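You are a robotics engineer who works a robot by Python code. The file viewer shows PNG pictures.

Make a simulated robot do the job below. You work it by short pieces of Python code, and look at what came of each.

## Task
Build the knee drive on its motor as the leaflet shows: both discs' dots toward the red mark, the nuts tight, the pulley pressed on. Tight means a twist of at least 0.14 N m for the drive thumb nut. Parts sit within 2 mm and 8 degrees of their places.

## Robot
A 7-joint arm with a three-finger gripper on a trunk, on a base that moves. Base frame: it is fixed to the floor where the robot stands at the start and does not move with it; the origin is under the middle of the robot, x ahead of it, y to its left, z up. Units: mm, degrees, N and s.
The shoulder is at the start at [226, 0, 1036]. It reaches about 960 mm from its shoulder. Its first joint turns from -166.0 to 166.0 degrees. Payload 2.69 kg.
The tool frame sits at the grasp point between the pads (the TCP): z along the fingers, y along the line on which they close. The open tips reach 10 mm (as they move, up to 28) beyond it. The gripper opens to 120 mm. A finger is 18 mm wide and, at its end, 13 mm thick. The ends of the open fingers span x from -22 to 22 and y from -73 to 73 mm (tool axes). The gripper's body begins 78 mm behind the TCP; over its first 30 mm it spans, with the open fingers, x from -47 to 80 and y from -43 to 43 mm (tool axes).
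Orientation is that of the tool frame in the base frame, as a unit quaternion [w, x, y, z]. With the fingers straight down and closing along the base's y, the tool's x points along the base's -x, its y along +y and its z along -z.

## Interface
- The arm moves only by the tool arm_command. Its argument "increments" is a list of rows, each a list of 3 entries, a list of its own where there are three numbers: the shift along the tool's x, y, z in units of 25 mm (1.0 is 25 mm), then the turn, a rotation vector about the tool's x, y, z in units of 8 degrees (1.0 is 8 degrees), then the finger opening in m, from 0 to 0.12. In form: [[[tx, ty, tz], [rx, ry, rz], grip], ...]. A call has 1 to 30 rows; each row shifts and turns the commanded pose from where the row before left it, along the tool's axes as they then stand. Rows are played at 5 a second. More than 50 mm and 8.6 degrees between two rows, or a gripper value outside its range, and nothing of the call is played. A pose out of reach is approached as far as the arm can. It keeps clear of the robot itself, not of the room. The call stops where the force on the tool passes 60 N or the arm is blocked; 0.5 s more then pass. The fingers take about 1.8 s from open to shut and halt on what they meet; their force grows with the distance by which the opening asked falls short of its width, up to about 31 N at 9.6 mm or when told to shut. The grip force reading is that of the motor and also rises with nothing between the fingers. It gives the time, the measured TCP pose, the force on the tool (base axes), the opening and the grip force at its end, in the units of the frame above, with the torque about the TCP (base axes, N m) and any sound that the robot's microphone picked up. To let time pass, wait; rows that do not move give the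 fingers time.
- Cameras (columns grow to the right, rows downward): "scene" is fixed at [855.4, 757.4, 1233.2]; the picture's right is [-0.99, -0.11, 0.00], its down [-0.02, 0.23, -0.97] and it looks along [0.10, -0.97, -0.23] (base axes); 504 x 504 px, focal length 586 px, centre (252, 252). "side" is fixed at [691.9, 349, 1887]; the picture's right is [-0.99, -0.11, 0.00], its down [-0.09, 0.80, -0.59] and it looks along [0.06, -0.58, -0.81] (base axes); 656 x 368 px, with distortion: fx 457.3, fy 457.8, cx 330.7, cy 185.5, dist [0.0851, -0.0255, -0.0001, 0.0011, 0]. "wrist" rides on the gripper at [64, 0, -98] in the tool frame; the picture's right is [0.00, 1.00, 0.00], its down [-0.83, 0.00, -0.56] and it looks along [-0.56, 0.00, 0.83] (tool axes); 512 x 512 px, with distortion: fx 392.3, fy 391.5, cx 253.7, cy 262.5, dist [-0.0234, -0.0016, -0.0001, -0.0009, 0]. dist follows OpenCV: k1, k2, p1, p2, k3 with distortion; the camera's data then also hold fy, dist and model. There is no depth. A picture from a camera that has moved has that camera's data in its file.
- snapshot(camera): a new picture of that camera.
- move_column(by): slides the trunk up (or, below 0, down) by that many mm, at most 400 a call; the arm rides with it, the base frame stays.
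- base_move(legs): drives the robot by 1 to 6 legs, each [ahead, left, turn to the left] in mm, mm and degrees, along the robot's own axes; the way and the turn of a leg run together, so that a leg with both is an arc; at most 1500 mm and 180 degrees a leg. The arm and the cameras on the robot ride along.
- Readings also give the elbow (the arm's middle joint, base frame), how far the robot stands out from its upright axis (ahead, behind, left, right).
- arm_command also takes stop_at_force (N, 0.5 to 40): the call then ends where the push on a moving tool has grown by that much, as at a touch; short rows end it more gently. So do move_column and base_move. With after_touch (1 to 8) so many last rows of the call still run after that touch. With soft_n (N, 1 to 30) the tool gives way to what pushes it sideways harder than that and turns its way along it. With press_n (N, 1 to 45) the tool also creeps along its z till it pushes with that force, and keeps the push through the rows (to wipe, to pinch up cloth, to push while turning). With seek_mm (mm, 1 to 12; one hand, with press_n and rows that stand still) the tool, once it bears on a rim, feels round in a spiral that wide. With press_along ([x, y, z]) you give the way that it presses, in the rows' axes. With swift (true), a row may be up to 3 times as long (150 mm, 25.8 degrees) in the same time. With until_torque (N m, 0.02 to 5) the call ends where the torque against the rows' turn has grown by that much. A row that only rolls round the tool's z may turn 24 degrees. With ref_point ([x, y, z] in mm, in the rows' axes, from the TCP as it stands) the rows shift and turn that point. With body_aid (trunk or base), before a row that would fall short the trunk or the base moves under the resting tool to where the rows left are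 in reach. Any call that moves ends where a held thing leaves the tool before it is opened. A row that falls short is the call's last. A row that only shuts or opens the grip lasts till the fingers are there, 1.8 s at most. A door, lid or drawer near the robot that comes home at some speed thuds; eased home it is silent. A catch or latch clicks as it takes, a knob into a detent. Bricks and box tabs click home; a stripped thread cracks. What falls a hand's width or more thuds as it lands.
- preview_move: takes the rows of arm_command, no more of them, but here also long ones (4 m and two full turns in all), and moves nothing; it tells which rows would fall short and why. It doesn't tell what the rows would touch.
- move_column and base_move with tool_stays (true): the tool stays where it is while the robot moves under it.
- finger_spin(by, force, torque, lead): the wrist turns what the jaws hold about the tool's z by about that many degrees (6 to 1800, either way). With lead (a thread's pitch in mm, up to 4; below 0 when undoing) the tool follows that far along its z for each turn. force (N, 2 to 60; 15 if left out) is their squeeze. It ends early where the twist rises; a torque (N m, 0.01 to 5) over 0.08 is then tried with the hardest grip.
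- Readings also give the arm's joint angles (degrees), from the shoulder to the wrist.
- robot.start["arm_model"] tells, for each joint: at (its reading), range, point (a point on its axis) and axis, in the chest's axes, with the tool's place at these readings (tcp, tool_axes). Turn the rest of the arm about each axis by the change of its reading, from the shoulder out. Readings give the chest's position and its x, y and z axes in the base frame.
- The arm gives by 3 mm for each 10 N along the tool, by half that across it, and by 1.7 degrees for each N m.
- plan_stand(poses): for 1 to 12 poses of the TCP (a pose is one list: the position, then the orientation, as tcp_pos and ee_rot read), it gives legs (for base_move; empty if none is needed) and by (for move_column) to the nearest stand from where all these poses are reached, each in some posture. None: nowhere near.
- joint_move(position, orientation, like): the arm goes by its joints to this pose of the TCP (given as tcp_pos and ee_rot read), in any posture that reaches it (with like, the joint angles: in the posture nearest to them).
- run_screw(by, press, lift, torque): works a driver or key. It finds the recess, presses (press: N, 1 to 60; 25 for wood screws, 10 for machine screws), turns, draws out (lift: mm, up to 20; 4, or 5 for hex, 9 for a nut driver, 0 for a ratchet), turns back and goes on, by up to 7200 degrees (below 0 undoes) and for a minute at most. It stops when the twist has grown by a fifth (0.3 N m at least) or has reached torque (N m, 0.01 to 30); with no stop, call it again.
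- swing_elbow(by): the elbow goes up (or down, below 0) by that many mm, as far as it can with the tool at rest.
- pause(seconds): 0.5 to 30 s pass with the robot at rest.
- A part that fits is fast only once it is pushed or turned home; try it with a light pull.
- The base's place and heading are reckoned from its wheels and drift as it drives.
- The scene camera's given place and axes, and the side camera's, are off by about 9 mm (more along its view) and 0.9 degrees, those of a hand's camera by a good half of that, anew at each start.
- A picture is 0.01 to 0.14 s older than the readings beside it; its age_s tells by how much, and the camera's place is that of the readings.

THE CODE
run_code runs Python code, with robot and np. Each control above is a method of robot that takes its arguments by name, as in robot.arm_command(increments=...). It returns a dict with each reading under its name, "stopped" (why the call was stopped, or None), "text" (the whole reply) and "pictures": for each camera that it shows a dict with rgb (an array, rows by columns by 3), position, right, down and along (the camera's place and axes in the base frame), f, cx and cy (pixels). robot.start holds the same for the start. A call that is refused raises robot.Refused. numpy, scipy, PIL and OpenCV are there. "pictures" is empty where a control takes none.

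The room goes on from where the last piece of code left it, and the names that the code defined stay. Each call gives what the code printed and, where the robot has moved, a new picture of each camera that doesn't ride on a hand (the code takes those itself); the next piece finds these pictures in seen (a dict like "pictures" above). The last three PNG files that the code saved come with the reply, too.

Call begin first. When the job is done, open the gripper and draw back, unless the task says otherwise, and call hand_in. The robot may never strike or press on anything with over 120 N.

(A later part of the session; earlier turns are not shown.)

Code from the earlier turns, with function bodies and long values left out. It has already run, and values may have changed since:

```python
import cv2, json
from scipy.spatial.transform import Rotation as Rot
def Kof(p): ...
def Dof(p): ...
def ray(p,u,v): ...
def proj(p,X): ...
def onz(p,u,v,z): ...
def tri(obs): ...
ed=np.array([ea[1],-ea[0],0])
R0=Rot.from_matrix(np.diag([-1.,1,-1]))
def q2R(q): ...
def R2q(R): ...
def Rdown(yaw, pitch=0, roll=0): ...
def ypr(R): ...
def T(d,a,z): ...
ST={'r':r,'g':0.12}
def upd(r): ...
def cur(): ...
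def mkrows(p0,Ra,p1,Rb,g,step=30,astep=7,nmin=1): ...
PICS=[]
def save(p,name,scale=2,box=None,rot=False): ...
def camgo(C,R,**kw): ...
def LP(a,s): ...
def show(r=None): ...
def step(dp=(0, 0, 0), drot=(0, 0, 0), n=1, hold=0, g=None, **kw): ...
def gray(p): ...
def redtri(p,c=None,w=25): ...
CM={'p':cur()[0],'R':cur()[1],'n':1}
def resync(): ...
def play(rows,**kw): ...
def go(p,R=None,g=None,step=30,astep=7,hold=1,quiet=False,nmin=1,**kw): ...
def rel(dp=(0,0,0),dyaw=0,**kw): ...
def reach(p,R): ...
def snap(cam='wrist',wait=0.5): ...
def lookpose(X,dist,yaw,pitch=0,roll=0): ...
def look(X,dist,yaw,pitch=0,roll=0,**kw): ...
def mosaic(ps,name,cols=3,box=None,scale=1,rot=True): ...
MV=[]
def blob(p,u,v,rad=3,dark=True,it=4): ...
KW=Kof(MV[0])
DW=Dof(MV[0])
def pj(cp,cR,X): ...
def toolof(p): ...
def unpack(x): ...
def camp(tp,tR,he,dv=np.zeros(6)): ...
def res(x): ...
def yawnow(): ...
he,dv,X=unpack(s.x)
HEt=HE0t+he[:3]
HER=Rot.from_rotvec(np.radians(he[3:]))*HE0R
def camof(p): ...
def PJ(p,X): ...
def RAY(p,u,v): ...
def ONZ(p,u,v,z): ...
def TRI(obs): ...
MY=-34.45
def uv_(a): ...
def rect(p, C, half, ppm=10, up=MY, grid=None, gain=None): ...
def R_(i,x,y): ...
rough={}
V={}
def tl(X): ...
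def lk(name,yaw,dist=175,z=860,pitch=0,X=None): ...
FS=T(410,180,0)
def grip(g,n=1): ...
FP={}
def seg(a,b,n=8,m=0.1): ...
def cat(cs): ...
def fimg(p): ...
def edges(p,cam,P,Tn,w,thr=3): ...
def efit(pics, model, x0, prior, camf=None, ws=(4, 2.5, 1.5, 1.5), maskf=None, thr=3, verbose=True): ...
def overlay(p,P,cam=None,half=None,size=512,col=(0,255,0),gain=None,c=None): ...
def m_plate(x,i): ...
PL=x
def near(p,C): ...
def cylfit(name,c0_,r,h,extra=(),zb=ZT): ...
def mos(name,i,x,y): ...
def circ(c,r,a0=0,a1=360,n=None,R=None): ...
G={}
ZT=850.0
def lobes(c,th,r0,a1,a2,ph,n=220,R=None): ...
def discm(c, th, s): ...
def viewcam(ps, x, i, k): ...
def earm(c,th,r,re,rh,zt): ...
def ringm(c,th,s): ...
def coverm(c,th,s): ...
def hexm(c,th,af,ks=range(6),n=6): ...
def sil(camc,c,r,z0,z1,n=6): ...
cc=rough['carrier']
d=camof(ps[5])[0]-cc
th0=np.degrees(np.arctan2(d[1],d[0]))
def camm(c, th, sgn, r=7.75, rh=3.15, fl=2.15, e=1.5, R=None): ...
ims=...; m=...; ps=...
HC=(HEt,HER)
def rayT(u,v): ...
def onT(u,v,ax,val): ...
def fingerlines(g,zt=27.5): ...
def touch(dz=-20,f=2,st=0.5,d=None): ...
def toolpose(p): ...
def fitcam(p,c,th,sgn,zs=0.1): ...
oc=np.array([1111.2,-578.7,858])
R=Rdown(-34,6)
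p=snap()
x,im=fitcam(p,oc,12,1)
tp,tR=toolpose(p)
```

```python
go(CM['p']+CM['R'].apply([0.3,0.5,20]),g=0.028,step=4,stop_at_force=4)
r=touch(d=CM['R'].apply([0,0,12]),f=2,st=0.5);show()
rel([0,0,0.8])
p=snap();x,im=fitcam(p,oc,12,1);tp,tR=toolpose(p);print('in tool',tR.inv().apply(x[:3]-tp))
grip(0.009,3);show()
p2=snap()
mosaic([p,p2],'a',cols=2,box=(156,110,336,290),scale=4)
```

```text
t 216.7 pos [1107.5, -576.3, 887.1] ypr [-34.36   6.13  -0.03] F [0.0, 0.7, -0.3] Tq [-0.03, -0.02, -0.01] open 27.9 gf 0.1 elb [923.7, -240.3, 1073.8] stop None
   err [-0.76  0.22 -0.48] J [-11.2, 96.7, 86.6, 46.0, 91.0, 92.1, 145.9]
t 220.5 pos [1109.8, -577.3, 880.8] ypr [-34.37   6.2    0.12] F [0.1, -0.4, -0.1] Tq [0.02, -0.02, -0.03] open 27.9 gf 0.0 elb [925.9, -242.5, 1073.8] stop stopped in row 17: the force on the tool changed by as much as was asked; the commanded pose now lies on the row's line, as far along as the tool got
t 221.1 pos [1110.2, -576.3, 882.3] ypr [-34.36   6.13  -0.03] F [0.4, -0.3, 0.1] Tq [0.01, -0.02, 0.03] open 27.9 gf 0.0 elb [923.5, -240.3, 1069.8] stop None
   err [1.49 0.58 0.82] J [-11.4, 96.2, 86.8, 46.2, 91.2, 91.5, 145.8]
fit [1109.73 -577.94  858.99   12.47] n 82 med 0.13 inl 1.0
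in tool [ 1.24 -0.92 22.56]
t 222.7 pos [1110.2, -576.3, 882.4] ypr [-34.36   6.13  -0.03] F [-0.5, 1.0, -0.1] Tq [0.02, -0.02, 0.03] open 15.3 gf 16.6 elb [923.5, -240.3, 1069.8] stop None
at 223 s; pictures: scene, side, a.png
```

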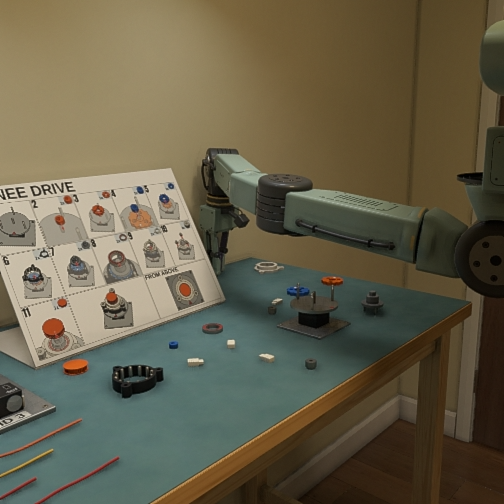

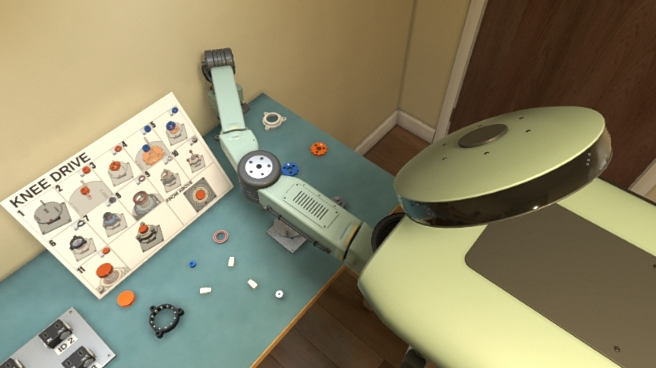

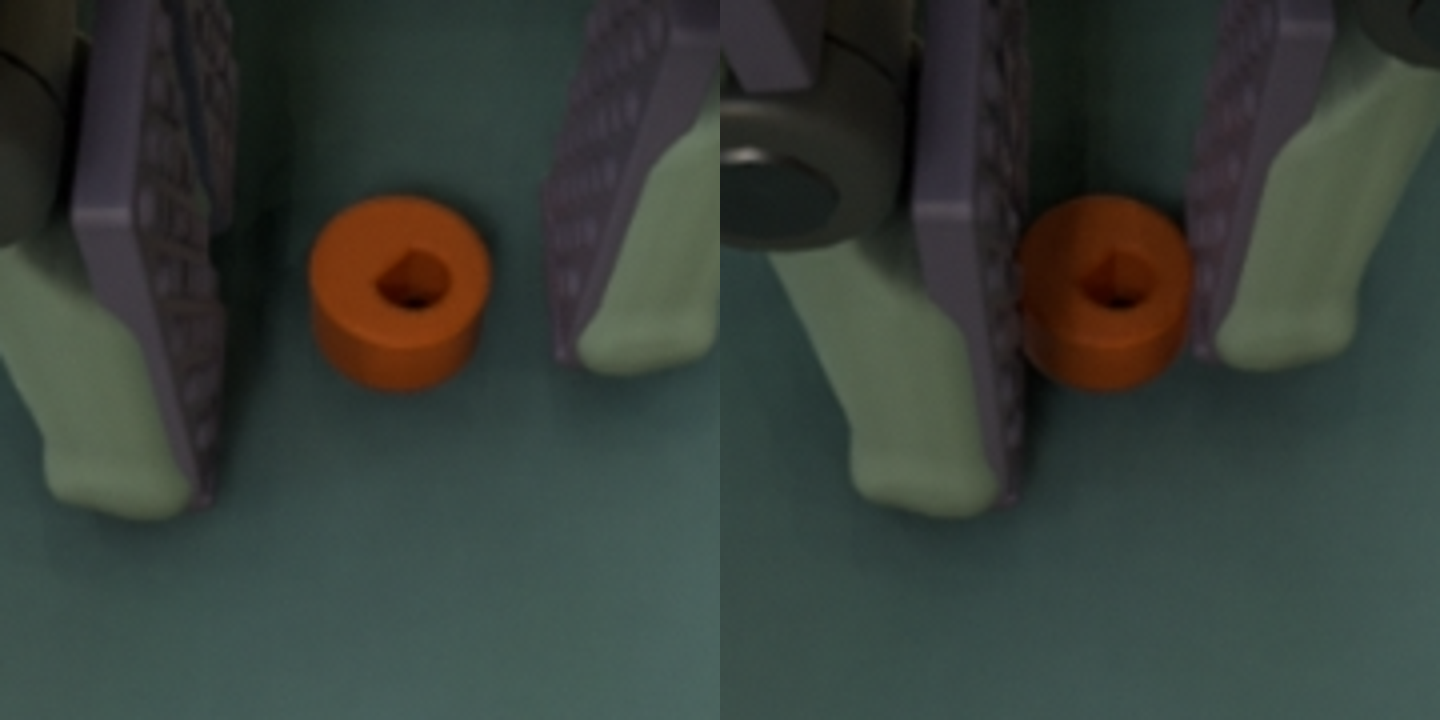

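```python
zg=CM['p'][2]
go(CM['p']+[0,0,25]-10*ed,step=8,quiet=True)
p=snap()
go([FS[0],FS[1],zg+25],step=15,quiet=True)
go([FS[0],FS[1],zg+6],step=5,quiet=True)
r=touch(-10,2,0.4);show()
p2=snap()
grip(0.03,2)
p3=snap()
mosaic([p,p2,p3],'a',cols=3,box=(166,120,326,280),scale=3.2)
```

```text
t 233.3 pos [985.4, -488.7, 881.7] ypr [-34.36   6.13  -0.03] F [-0.8, -0.3, 0.4] Tq [0.0, -0.01, -0.03] open 15.3 gf 16.1 elb [962.7, -114.6, 1079.0] stop stopped in row 21: the force on the tool changed by as much as was asked; the commanded pose now lies on the row's line, as far along as the tool got
at 235 s; pictures: scene, side, a.png
```

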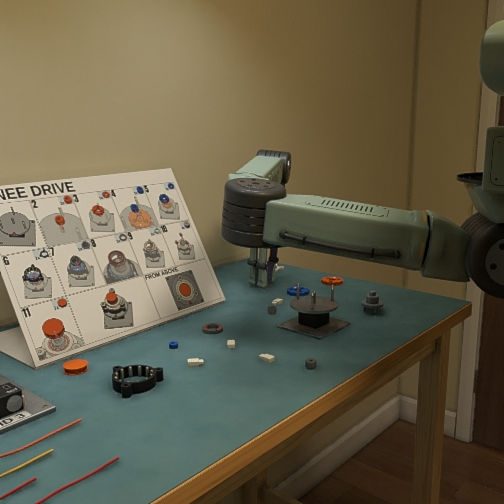

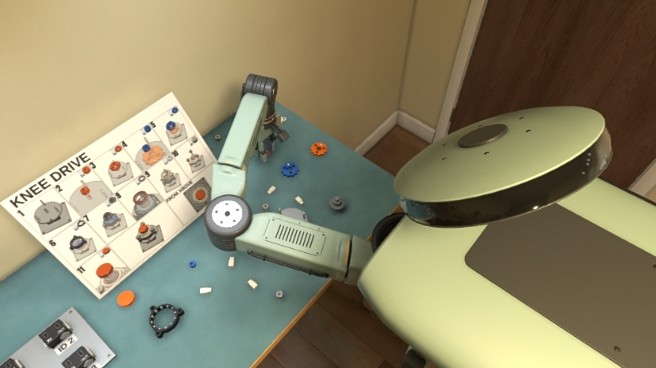

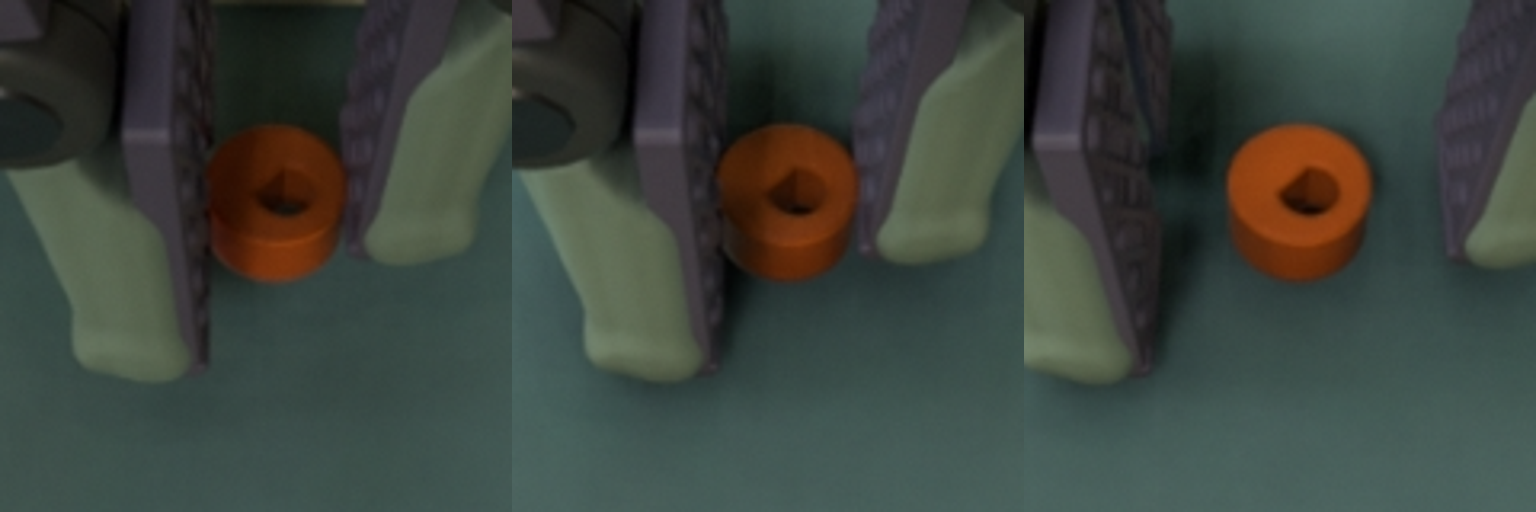

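```python
MC=np.array([PL[0],PL[1],0.]);ZP=PL[2]
def MP(d,a,z): return MC+d*uv_(MY)+a*uv_(MY+90)+[0,0,z]
def motor_curves(camc,s,shaft=True,studs=True):
    # s: tri tip, tri base, tri half width, base half, base z, stud pcd, stud r, shaft r
    A,B,C=MP(-s[0],0,ZP),MP(-s[1],s[2],ZP),MP(-s[1],-s[2],ZP)
    cs=[circ(MP(0,0,ZP),43.03,n=120),seg(A,B,8,.15),seg(B,C,8,.15),seg(C,A,8,.15)]
    h=s[3];Q=[MP(a*h,b*h,s[4]) for a,b in[(1,1),(-1,1),(-1,-1),(1,-1)]]
    cs+=[seg(Q[k],Q[(k+1)%4],30,.03) for k in range(4)]
    if studs:
        for k in range(3): cs+=sil(camc,MC+s[5]*uv_(MY+120*k),s[6],ZP+2,ZP+27,10)
    return cat(cs)
def hidden_by_plate(camc,P):
    t=(ZP-2-camc[2])/(P[:,2]-camc[2]);q=camc+(P-camc)*t[:,None]
    return (P[:,2]<ZP-5)&(np.linalg.norm(q[:,:2]-MC[:2],axis=1)<46)
def m(x,i): return motor_curves(camof(MV[i])[0],x)
MS=efit(MV[:17],m,[32,41,5,48,856.5,36,2.5],[2,2,2,2,1,1,.5],maskf=lambda p,q,P:~hidden_by_plate(camof(p)[0],P))
def fingermask(g,extra=None):
    M=np.zeros((512,512),np.uint8);h=g/2
    def box(xs,ys,zs):
        P=np.array([[a,b,c] for a in xs for b in ys for c in zs],float);uv=pj(*HC,P);cv2.fillConvexPoly(M,cv2.convexHull(np.clip(uv,-2000,2000).astype(np.int32)),1)
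    box((-23,23),(h-1,h+14),(-10,28));box((-10,10),(-h+1,-h-14),(-10,28))
    box((-23,23),(h-1,h+24),(-24,-4));box((-11,11),(-h+1,-h-24),(-24,-4))
    box((-23,23),(h,50),(-65,-22));box((-11,11),(-h,-50),(-65,-22))
    if extra is not None: cv2.fillConvexPoly(M,cv2.convexHull(pj(*HC,extra).astype(np.int32)),1)
    return cv2.dilate(M,np.ones((5,5)))>0
def cylpts(c,r,h): # tool frame: c = top centre
    return np.concatenate([circ(c,r,n=24)[0],circ(np.array(c)+[0,0,h],r,n=24)[0]])
def locate(p,extra=None,more=None,occl=None,studs=True,verbose=False,rs=0.12):
    tp,tR=toolof(p);FM=fingermask(p.get('open',120),extra)
    camf=lambda x,i:camp(tp,tR,he,x)
    c0_=camf(np.zeros(6),0)[0];cur_=motor_curves(c0_,MS,studs=studs)
    if more is not None: cur_=cat([cur_,more])
    P,Tn=cur_;uv=pj(*camf(np.zeros(6),0),P);ui=np.clip(uv.round().astype(int),0,511)
    keep=~hidden_by_plate(c0_,P)&~FM[ui[:,1],ui[:,0]]&(uv.min(1)>5)&(uv.max(1)<506)
    if occl is not None:
        O=np.zeros((512,512),np.uint8)
        for o in occl: cv2.fillConvexPoly(O,cv2.convexHull(pj(*camf(np.zeros(6),0),o).astype(np.int32)),1)
        O=cv2.dilate(O,np.ones((7,7)))>0;hid=O[ui[:,1],ui[:,0]]
        if more is not None: hid[-len(more[0]):]=False
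        keep&=~hid
    P,Tn=P[keep],Tn[keep]
    x=efit([p],lambda x,i:(P,Tn),np.zeros(6),[1.5,1.5,1.5,rs,rs,rs],camf=camf,ws=(5,3,2,1.5),verbose=verbose)
    p['cam']=camf(x,0);p['P']=P;return toolpose(p)
for i in (0,3,5): 
    old=MV[i]['cam'];tp=toolpose(MV[i])[0];q=dict(MV[i]);t2,_=locate(q,verbose=True);print(t2-tp)
mosaic([overlay(q,q['P'],size=900)],'a',rot=False)
```

```text
fit [ 31.69  40.98   4.88  47.56 854.98  36.03   2.33] n 4370 med 0.13 inl 0.96
fit [-0.75 -0.28  0.4  -0.02  0.08 -0.01] n 259 med 0.07 inl 0.98
[ 0.07 -0.06  0.23]
fit [-0.65  0.15 -0.45 -0.01 -0.03  0.02] n 258 med 0.11 inl 0.95
[-0.05  0.18 -0.14]
fit [-0.66  0.24 -0.04  0.01 -0.06  0.04] n 253 med 0.09 inl 0.95
[ 0.02 -0.02  0.06]
at 235 s; pictures: a.png
```

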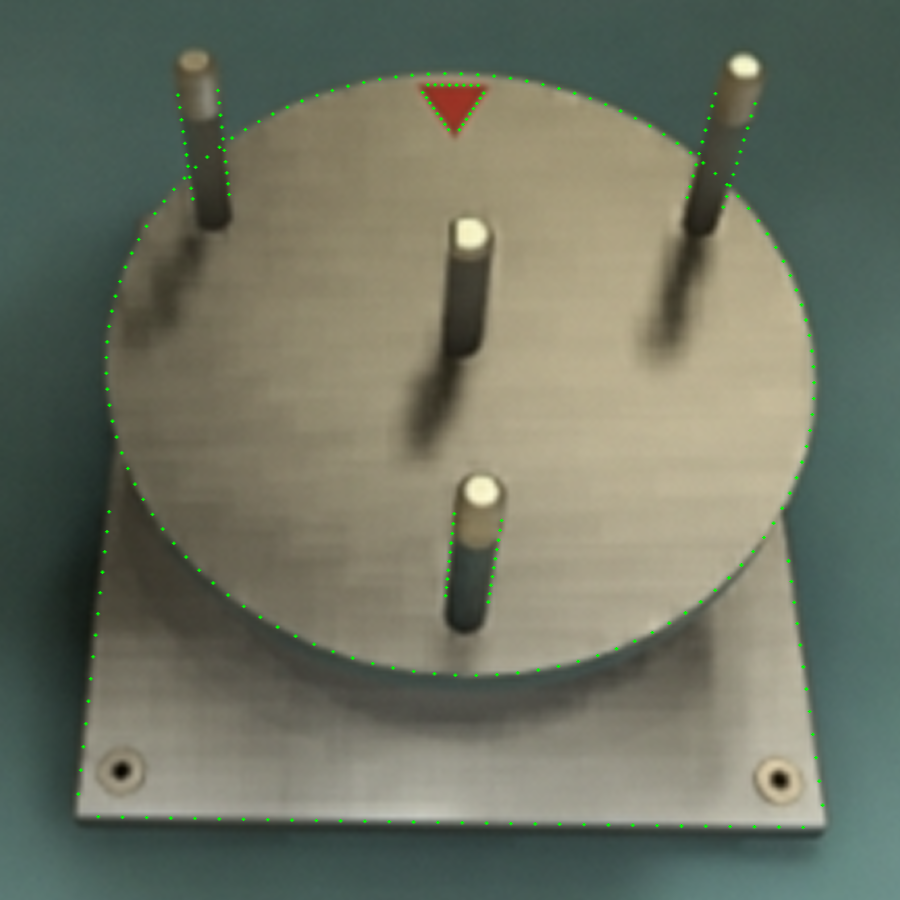

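```python
def fitcam(p,c,th,sgn,zs=0.01):
    m=lambda x,i:camm(x[:3],x[3],sgn,7.77,3.2,2.25,1.5)
    x=efit([p],m,[*c,th],[3,3,zs,10],ws=(5,3,2,1.5,1.5));return x,overlay(p,m(x,0)[0],size=384)
tp,tR=toolpose(p3);oc=tp+tR.apply([1.2,-0.5,22.6]);oc[2]=858
x,im=fitcam(p3,oc,12,1);oc=x[:3];oth=x[3]
def turn_to(yaw,p=None,pitch=0,**kw):
    # turn without wrapping through the end of joint 7
    y0=ypr(CM['R'])[0]
    while y0<-100: y0+=360
    n=max(1,int(np.ceil(abs(yaw-y0)/150)));p0=CM['p'].copy();p=p0 if p is None else np.array(p,float)
    for k in range(1,n+1): r=go(p0+(p-p0)*k/n,Rdown(y0+(yaw-y0)*k/n,pitch),quiet=k<n,**kw)
    return r
rel([0,0,25],step=8,quiet=True)
yaw=-4.45+(oth+124.45);print(yaw)
turn_to(yaw,[oc[0],oc[1],900])
p=snap();x,im=fitcam(p,oc,oth,1);tp,tR=toolpose(p);print('in tool',tR.inv().apply(x[:3]-tp))
go([oc[0],oc[1],884],step=3,stop_at_force=3)
r=touch(-12,2,0.4);show()
rel([0,0,0.7])
p2=snap();x,im2=fitcam(p2,oc,oth,1);tp,tR=toolpose(p2);print('in tool',tR.inv().apply(x[:3]-tp))
mosaic([im,im2],'b',rot=False)
```

```text
fit [ 987.18 -489.64  858.     12.62] n 82 med 0.13 inl 0.95
132.62373016273256
t 242.1 pos [988.8, -490.7, 899.9] ypr [132.87   0.06   0.15] F [-0.4, -0.1, 0.4] Tq [-0.01, -0.01, -0.02] open 30.5 gf 0.0 elb [953.5, -132.8, 1122.7] stop None
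   err [ 1.62 -1.06 -0.1 ] J [-30.1, 104.1, 90.0, 86.3, 75.7, 90.9, -42.7]
fit [ 986.66 -489.34  858.     10.32] n 81 med 0.27 inl 0.75
in tool [-2.49  0.34 42.18]
t 244.3 pos [987.0, -488.9, 883.7] ypr [132.82   0.06   0.15] F [1.0, -0.2, -0.5] Tq [0.0, 0.05, -0.02] open 30.5 gf 0.0 elb [957.9, -127.3, 1114.8] stop None
   err [-0.18  0.74 -0.3 ] J [-30.3, 102.9, 91.1, 87.2, 76.8, 89.6, -43.0]
t 248.0 pos [986.3, -490.2, 877.3] ypr [132.82   0.11   0.05] F [-0.2, -0.6, 0.5] Tq [-0.02, 0.0, 0.01] open 30.5 gf 0.1 elb [956.1, -132.3, 1110.3] stop stopped in row 16: the force on the tool changed by as much as was asked; the commanded pose now lies on the row's line, as far along as the tool got
t 248.5 pos [986.3, -490.2, 877.3] ypr [132.82   0.06   0.15] F [0.3, -0.3, 1.0] Tq [-0.02, -0.02, -0.02] open 30.5 gf 0.0 elb [956.1, -132.3, 1110.3] stop None
   err [-0.84 -0.71 -0.7 ] J [-30.3, 102.6, 91.5, 87.5, 77.1, 89.2, -43.2]
fit [ 985.69 -489.89  858.     10.16] n 80 med 0.33 inl 0.7
in tool [-1.24  0.34 19.99]
at 249 s; pictures: scene, side, b.png
```

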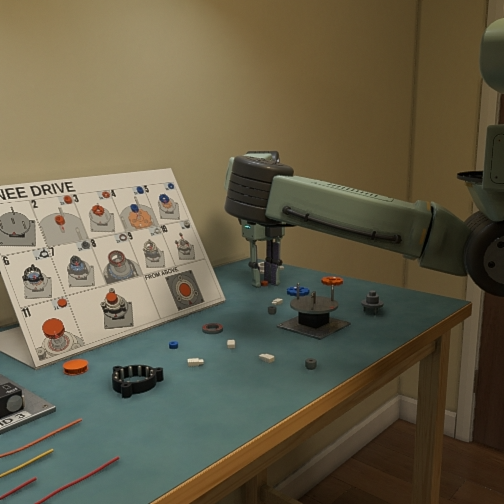

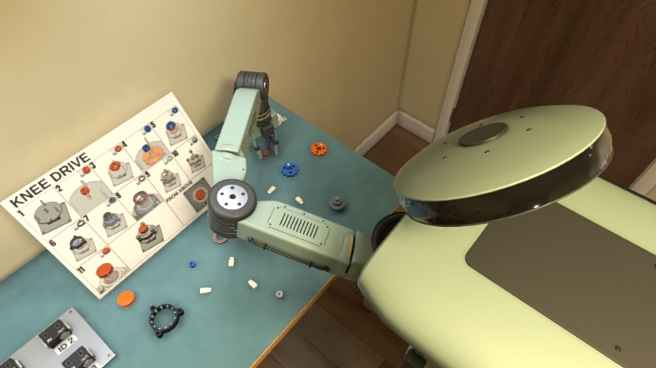

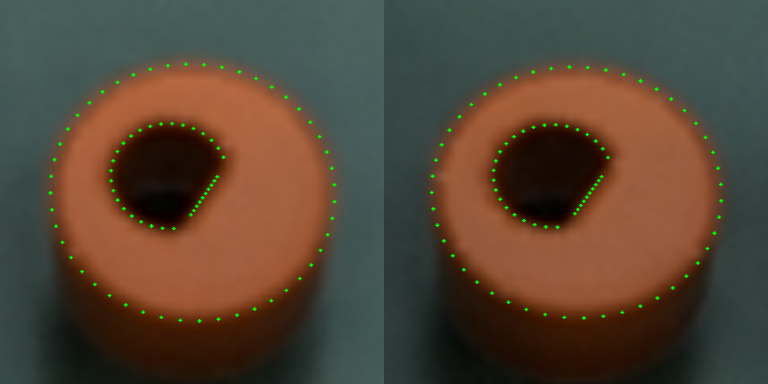

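```python
grip(0.007,3);show()
rel([0,0,30],step=8,quiet=True)
# a level frame that rides with the hand: origin at the TCP, z up, yaw 0 = the hand's yaw 0
HCL=(R0.apply(HEt),R0*HER)
def inhand(p,model,x0,prior,mask=None,ws=(5,3,2,1.5,1.5),thr=3):
    mf=None
    if mask is not None:
        mf=lambda p,q,P:mask(P)
    x=efit([p],lambda x,i:model(x),x0,prior,camf=lambda x,i:HCL,ws=ws,maskf=mf,thr=thr)
    return x,overlay(p,model(x)[0],HCL,size=512,gain=0.8)
mcam=lambda sgn:(lambda x:camm(x[:3],x[3],sgn,7.77+x[4],3.2+x[5],2.25+x[5],1.5))
p=snap();H,im=inhand(p,mcam(1),[1.2,0,-20,10.2-132.8,0,0],[2,2,.01,10,.2,.2],mask=lambda P:np.abs(P[:,1])<6.8)
go([930,-380,965],Rdown(70),step=20,quiet=True)
go([MC[0],MC[1],965],Rdown(-124.45-H[3]),step=20)
p2=snap();H2,im2=inhand(p2,mcam(1),H,[2,2,.01,10,.2,.2],mask=lambda P:np.abs(P[:,1])<6.8)
tp,tR=locate(p2,extra=cylpts([-H[0],H[1],20],8,8),verbose=True);print(tp,ypr(tR),CM['p'])
mosaic([im,im2],'a',rot=False);mosaic([overlay(p2,p2['P'],size=900)],'b',rot=False)
```

```text
t 250.4 pos [986.3, -490.2, 877.3] ypr [132.82   0.06   0.15] F [0.0, 0.0, -0.1] Tq [-0.03, 0.0, 0.02] open 14.3 gf 18.7 elb [956.1, -132.3, 1110.3] stop None
fit [   1.68    0.36  -20.   -113.99   -0.27    0.17] n 68 med 0.18 inl 0.85
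t 257.3 pos [871.0, -242.9, 965.9] ypr [-10.33   0.12  -0.1 ] F [-0.2, 0.1, -0.3] Tq [0.0, 0.01, -0.04] open 14.3 gf 18.4 elb [904.7, 110.4, 1122.2] stop None
   err [-0.15 -1.83  0.9 ] J [-70.4, 101.6, 64.1, 132.9, 63.6, 100.1, 89.3]
fit [   1.39    0.5   -20.   -119.18   -0.19    0.13] n 61 med 0.1 inl 0.95
fit [-0.72  0.51  0.94 -0.09 -0.07 -0.02] n 184 med 0.08 inl 0.93
[ 869.96 -242.04  966.74] [-10.31   0.18  -0.12] [ 871.12 -241.44  965.18]
at 258 s; pictures: scene, side, a.png, b.png
```

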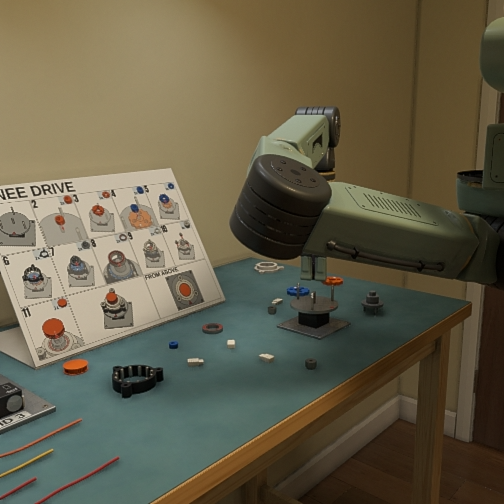

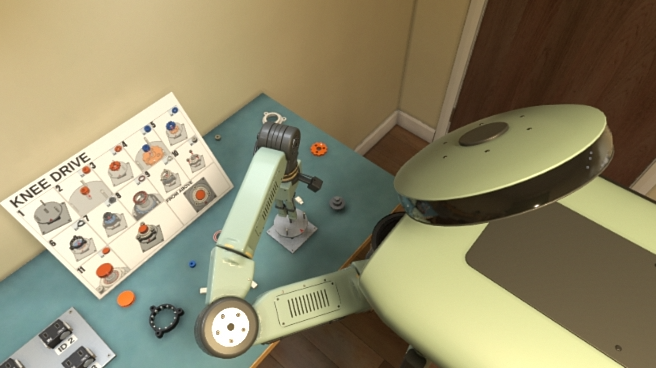

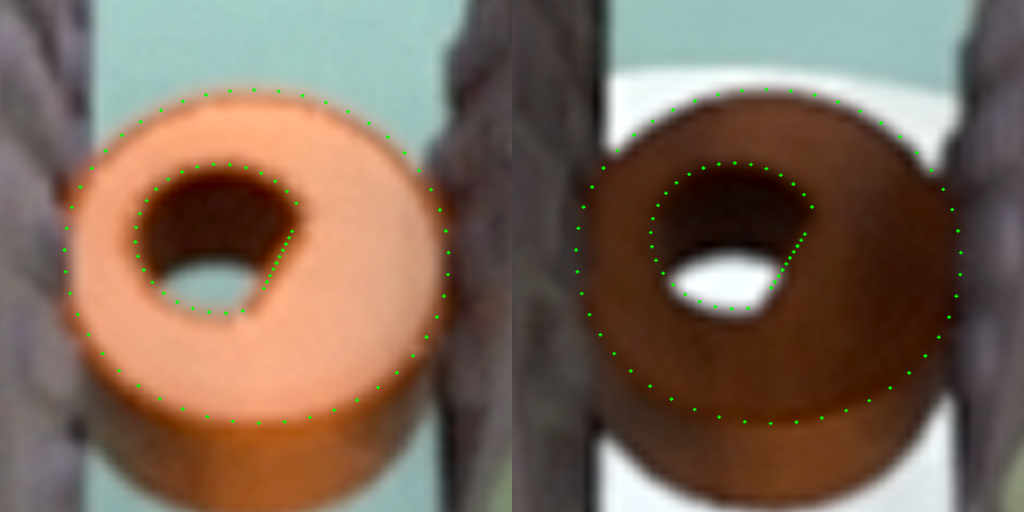

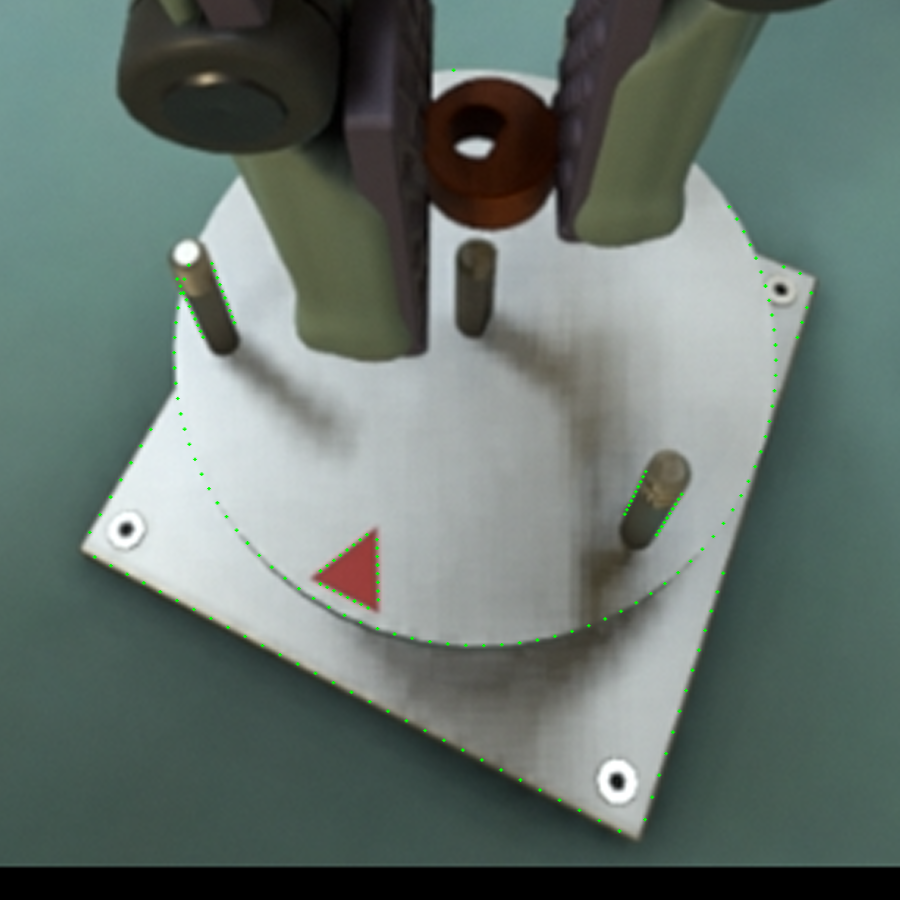

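```python
def dhole(h,th,rh=3.25,fl=2.25):
    b=np.degrees(np.arccos(min(fl/rh,.95)));h=np.array(h)
    return cat([circ(h,rh,th+b+10,th+360-b-10,n=30),seg(h+rh*uv_(th-b),h+rh*uv_(th+b),24,0.17)])
ims=[]
for q in (p,p2):
    x,im=inhand(q,lambda x:dhole([x[0],x[1],-20],x[2],x[3],x[4]),[2.1,1.8,-119,3.25,2.25],[1,1,15,.3,.3],ws=(2.5,2,1.5,1.5));ims.append(im)
for q in PICS[-4:-2]+[p3]+V['ocam']:
    tp,tR=toolpose(q)
    c=G['ocamD'][:3] if any(q is k for k in V['ocam']) else oc
    x,_=fitcam(q,c,12,1)
    h=x[:3]-1.5*uv_(x[3]);m=lambda x,i:dhole([x[0],x[1],858],x[2],x[3],x[4])
    x=efit([q],m,[h[0],h[1],12,3.25,2.25],[1,1,15,.3,.3],ws=(2.5,2,1.5,1.5));print('   rel',x[2]-ypr(tR)[0]);ims.append(overlay(q,m(x,0)[0],size=512,gain=.8))
mosaic(ims[:6],'a',rot=False)
```

```text
fit [   2.29    1.74 -125.32    3.34    2.39] n 54 med 0.1 inl 0.87
fit [   2.12    1.79 -117.04    3.36    2.29] n 54 med 0.07 inl 0.94
fit [ 986.66 -489.34  858.     10.27] n 81 med 0.27 inl 0.75
fit [ 985.19 -489.59    8.91    3.28    2.35] n 54 med 0.05 inl 1.0
   rel -123.90763856544432
fit [ 985.69 -489.89  858.     10.14] n 80 med 0.33 inl 0.7
fit [ 984.21 -490.09   10.27    3.32    2.29] n 54 med 0.04 inl 1.0
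   rel -122.50716244644843
fit [ 987.18 -489.64  858.     12.62] n 82 med 0.13 inl 0.95
fit [ 985.73 -489.97   11.47    3.22    2.22] n 54 med 0.05 inl 1.0
   rel 45.790330304609185
fit [1110.91 -578.54  858.     13.63] n 82 med 0.07 inl 1.0
fit [1109.46 -578.91   11.68    3.21    2.27] n 54 med 0.03 inl 1.0
   rel 51.79014523054745
fit [1110.15 -578.13  858.     11.09] n 82 med 0.07 inl 1.0
fit [1108.67 -578.42   10.43    3.16    2.28] n 54 med 0.03 inl 1.0
   rel 20.393942078777886
at 258 s; pictures: a.png
```

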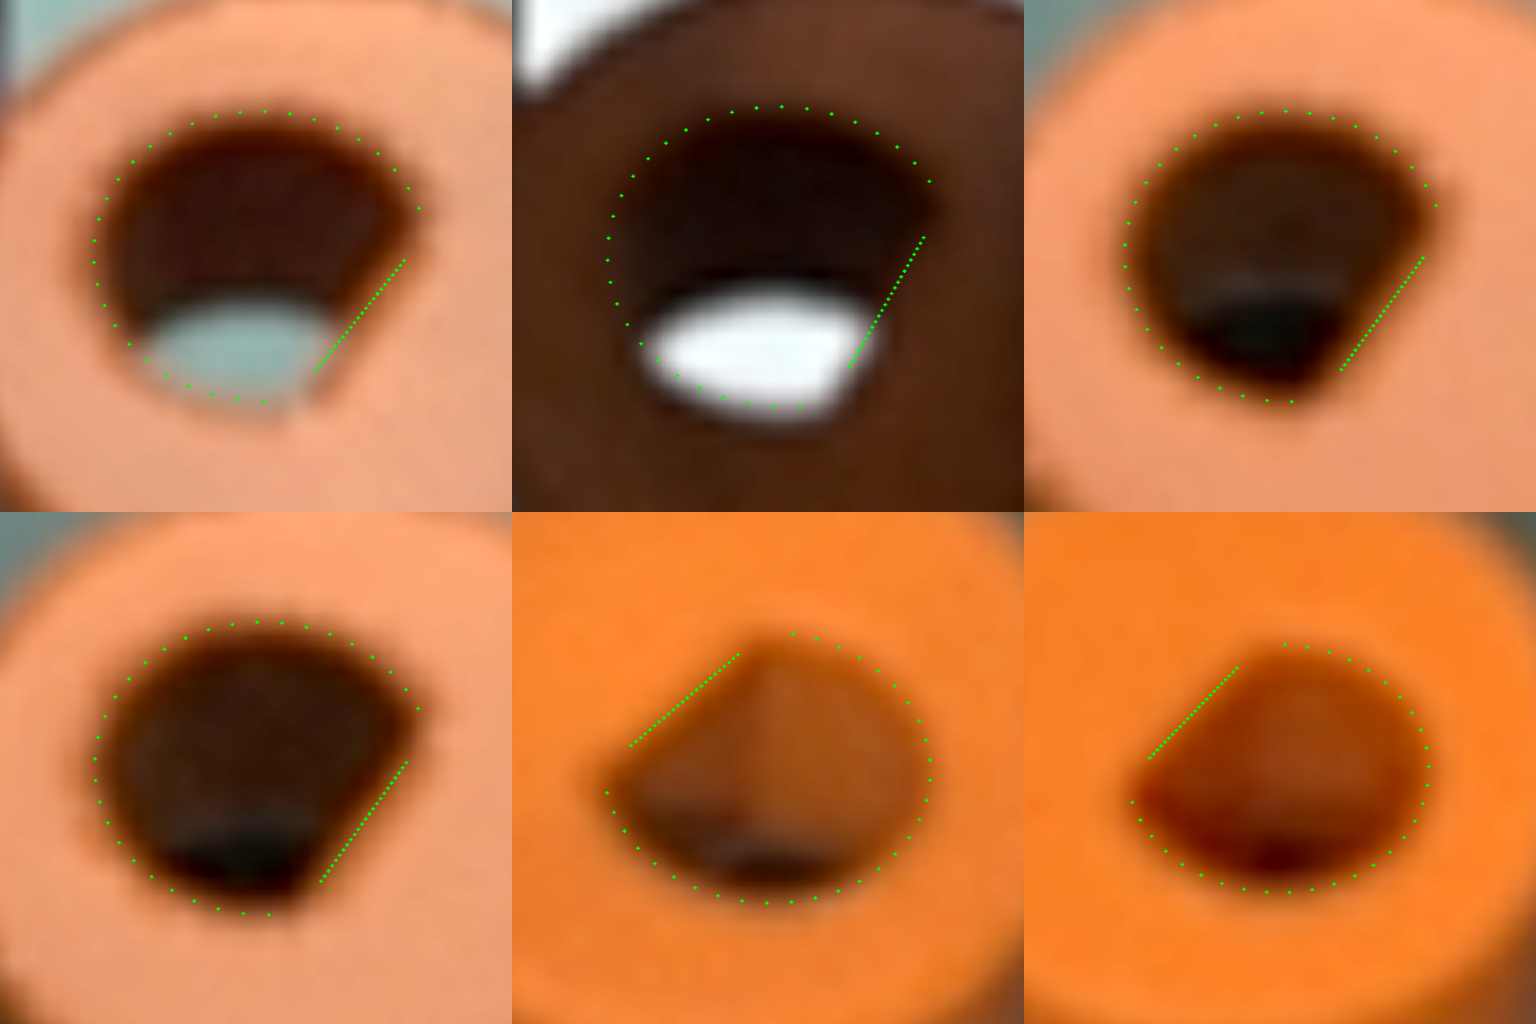

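```python
def lev(R): return R*R0.inv()
def servo(hp,target,yaw,tol=0.25,n=6,ztol=0.8,gain=0.9,**kw):
    # hp: point in the level hand frame; target: where it should be
    for k in range(n):
        p=snap();tp,tR=locate(p,**kw);e=np.array(target)-(tp+lev(tR).apply(hp));a=ypr(tR)
        ey=(yaw-a[0]+180)%360-180
        print('  servo e',e,'yaw',round(ey,2),'tilt',a[1:],'F',ST['r']['force'])
        if (np.hypot(*e[:2])<tol and abs(e[2])<ztol and abs(ey)<0.3 and np.abs(a[1:]).max()<0.35) or k==n-1: break
        dR=Rdown(yaw)*tR.inv() if (abs(ey)>0.2 or np.abs(a[1:]).max()>0.25) else Rot.identity()
        e2=np.array(target)-(tp+lev(dR*tR).apply(hp))
        go(CM['p']+e2*(gain if np.linalg.norm(e2)<2 else 1),dR*CM['R'],step=5,quiet=True)
    return p,tp,tR
hp=np.array([2.1,1.72,-28]);yaw=-2.45;ex=cylpts([-1.4,0.5,20],8,8)
go(MC+[0,0,950]-lev(Rdown(yaw)).apply([2.1,1.72,0]),Rdown(yaw),step=5,quiet=True)
p,tp,tR=servo(hp,MC+[0,0,918.6],yaw,extra=ex)
r=touch(-8,3,0.4);show()
p2=snap();tp,tR=locate(p2,extra=ex);print(tp+lev(tR).apply(hp)-MC)
mosaic([p,p2],'a',cols=2,box=(166,100,326,280),scale=4)
```

```text
servo e [ 0.65  0.   -4.85] yaw -0.14 tilt [ 0.15 -0.04] F [-0.3, 0.3, -0.6]
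  servo e [ 0.62 -0.   -0.02] yaw -0.14 tilt [ 0.14 -0.09] F [0.2, -0.6, 0.1]
  servo e [-0.39 -0.13  0.02] yaw -0.14 tilt [ 0.13 -0.09] F [1.5, -0.4, 0.3]
  servo e [-0.39 -0.13  0.03] yaw -0.14 tilt [ 0.12 -0.1 ] F [0.1, -0.2, -0.4]
  servo e [ 0.62 -0.02 -0.06] yaw -0.14 tilt [ 0.14 -0.08] F [0.1, 0.1, -0.2]
  servo e [-0.51  0.87  0.09] yaw -0.13 tilt [ 0.12 -0.06] F [0.2, -0.1, -0.1]
t 266.9 pos [869.5, -244.2, 944.8] ypr [-2.29  0.11  0.12] F [0.6, 0.3, -0.2] Tq [0.02, -0.02, 0.01] open 14.3 gf 18.5 elb [905.9, 111.6, 1120.4] stop stopped in row 8: the force on the tool changed by as much as was asked; the commanded pose now lies on the row's line, as far along as the tool got
[  0.59  -1.67 916.37]
at 267 s; pictures: scene, side, a.png
```

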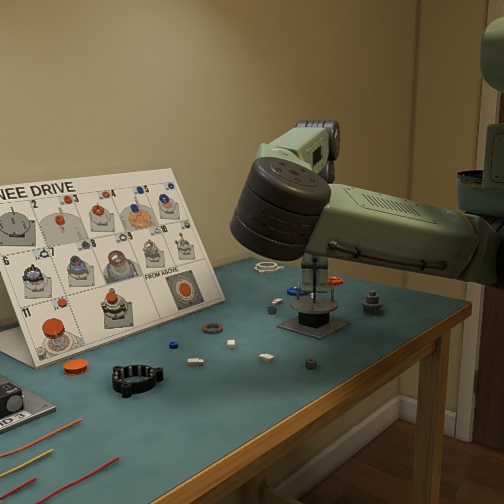

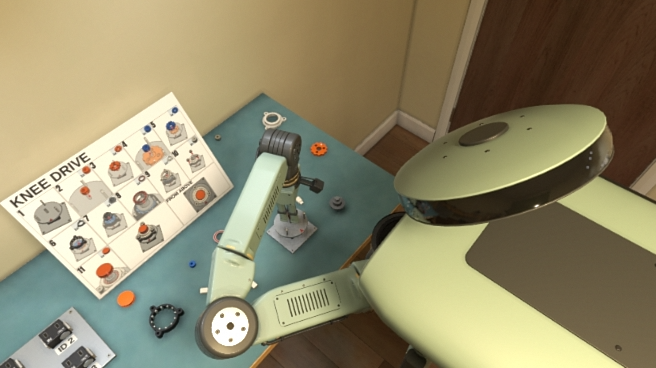

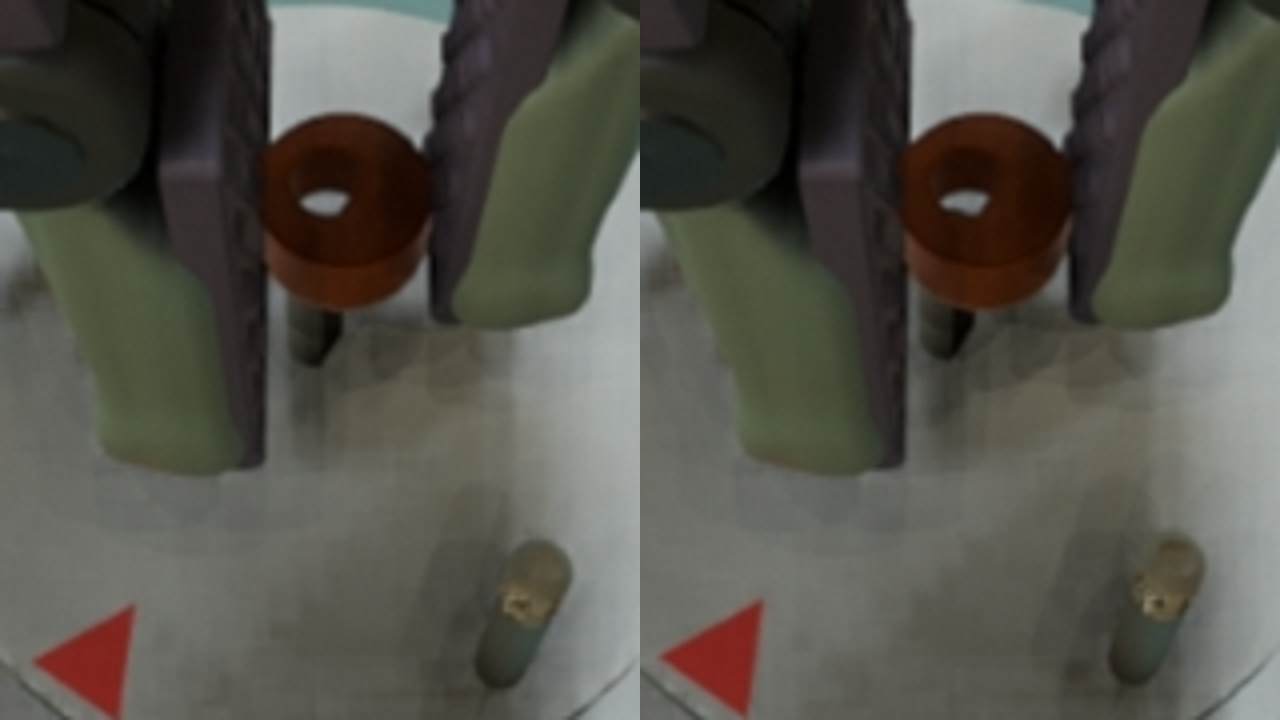

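```python
rel([0,0,1.2],quiet=True)
def servo(hp,target,yaw,tol=0.45,n=8,ztol=0.8,gain=0.7,**kw):
    for k in range(n):
        p=snap();tp,tR=locate(p,**kw);e=np.array(target)-(tp+lev(tR).apply(hp));a=ypr(tR)
        ey=(yaw-a[0]+180)%360-180
        print('  servo e',e,'yaw',round(ey,2),'tilt',a[1:],'F',ST['r']['force'],'cmd-true',CM['p']-tp)
        if (np.hypot(*e[:2])<tol and abs(e[2])<ztol and abs(ey)<0.35 and np.abs(a[1:]).max()<0.4) or k==n-1: break
        dR=Rdown(yaw)*tR.inv() if (abs(ey)>0.3 or np.abs(a[1:]).max()>0.3) else Rot.identity()
        e2=np.array(target)-(tp+lev(dR*tR).apply(hp))
        go(CM['p']+e2*(gain if np.linalg.norm(e2)<2 else 1),dR*CM['R'],step=5,quiet=True)
    return p,tp,tR
p,tp,tR=servo(hp,MC+[0,0,917.5],yaw,extra=ex)
r=touch(-5,4,0.4);show()
p2=snap();tp,tR=locate(p2,extra=ex);print(tp+lev(tR).apply(hp)-MC)
mosaic([p,p2],'a',cols=2,box=(166,100,326,280),scale=4)
```

```text
servo e [-0.62  1.65  0.12] yaw -0.14 tilt [ 0.13 -0.12] F [0.1, 0.2, -0.2] cmd-true [0.15 1.18 0.43]
  servo e [-0.51  0.24  0.18] yaw -0.15 tilt [ 0.08 -0.12] F [-0.5, 0.1, 0.3] cmd-true [-0.21  0.58  0.45]
  servo e [ 0.64 -0.62  0.14] yaw -0.15 tilt [ 0.14 -0.1 ] F [0.7, 0.5, 0.0] cmd-true [ 0.88 -0.03  0.34]
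  servo e [0.49 0.41 0.22] yaw -0.14 tilt [ 0.15 -0.09] F [0.2, 0.3, 0.5] cmd-true [1.13 0.59 0.36]
  servo e [-0.51  0.24 -0.82] yaw -0.14 tilt [ 0.14 -0.1 ] F [-0.2, 0.1, 0.2] cmd-true [ 0.22  0.54 -0.46]
  servo e [ 0.63 -0.61  0.16] yaw -0.15 tilt [ 0.14 -0.09] F [0.9, -0.6, 0.5] cmd-true [ 0.78 -0.12 -0.12]
  servo e [-0.5   0.23  0.21] yaw -0.14 tilt [ 0.14 -0.13] F [-0.3, -0.1, 0.2] cmd-true [ 0.21 -0.06  0.19]
  servo e [0.5  0.41 0.2 ] yaw -0.13 tilt [ 0.15 -0.09] F [0.3, 0.3, 0.2] cmd-true [0.85 0.09 0.25]
t 278.3 pos [870.7, -242.6, 941.7] ypr [-2.29  0.11  0.12] F [-0.4, 0.2, -0.1] Tq [0.03, -0.01, -0.04] open 14.3 gf 18.0 elb [906.4, 113.8, 1121.1] stop None
[  0.35   0.26 913.25]
at 279 s; pictures: scene, side, a.png
```

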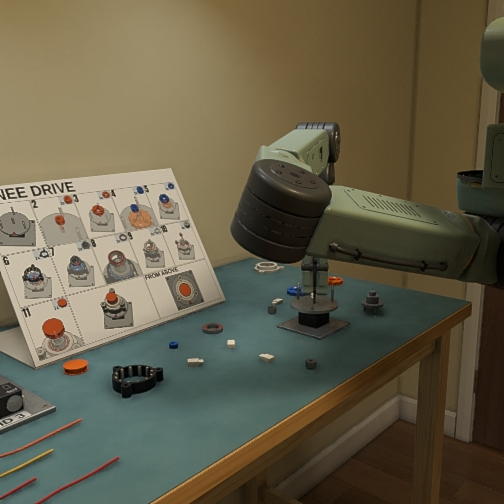

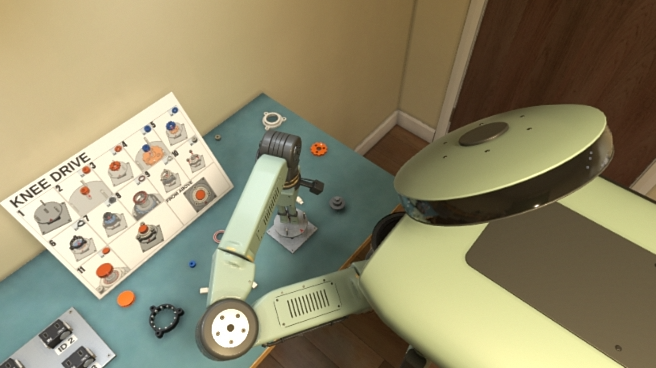

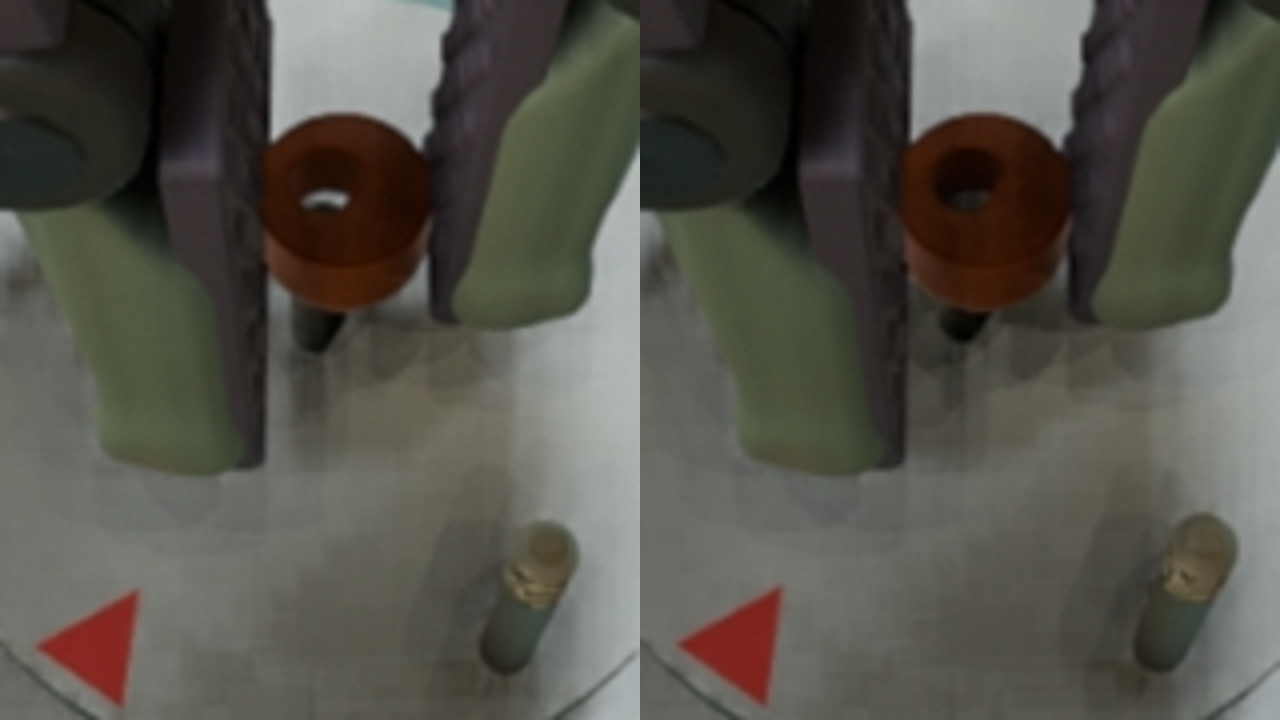

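```python
r=touch(-14,6,0.6);show()
p=snap();tp,tR=locate(p,extra=ex);print(tp+lev(tR).apply(hp)-MC)
if not r['stopped']:
    r=touch(-7,5,0.4);show()
p2=snap();tp,tR=locate(p2,extra=ex);print(tp+lev(tR).apply(hp)-MC)
mosaic([p,p2],'a',cols=2,box=(166,100,326,280),scale=4)
```

```text
t 283.8 pos [868.7, -242.8, 926.8] ypr [-2.29  0.11  0.12] F [-0.3, -0.3, 0.5] Tq [0.02, 0.04, 0.03] open 14.3 gf 18.6 elb [906.4, 114.4, 1112.8] stop None
[  0.    -0.23 897.75]
t 288.0 pos [868.8, -243.0, 922.7] ypr [-2.29  0.11  0.12] F [0.2, -0.6, 0.2] Tq [0.02, -0.05, 0.0] open 14.3 gf 18.1 elb [906.9, 114.1, 1112.1] stop stopped in row 16: the force on the tool changed by as much as was asked; the commanded pose now lies on the row's line, as far along as the tool got
[  0.16   0.21 894.33]
at 288 s; pictures: scene, side, a.png
```

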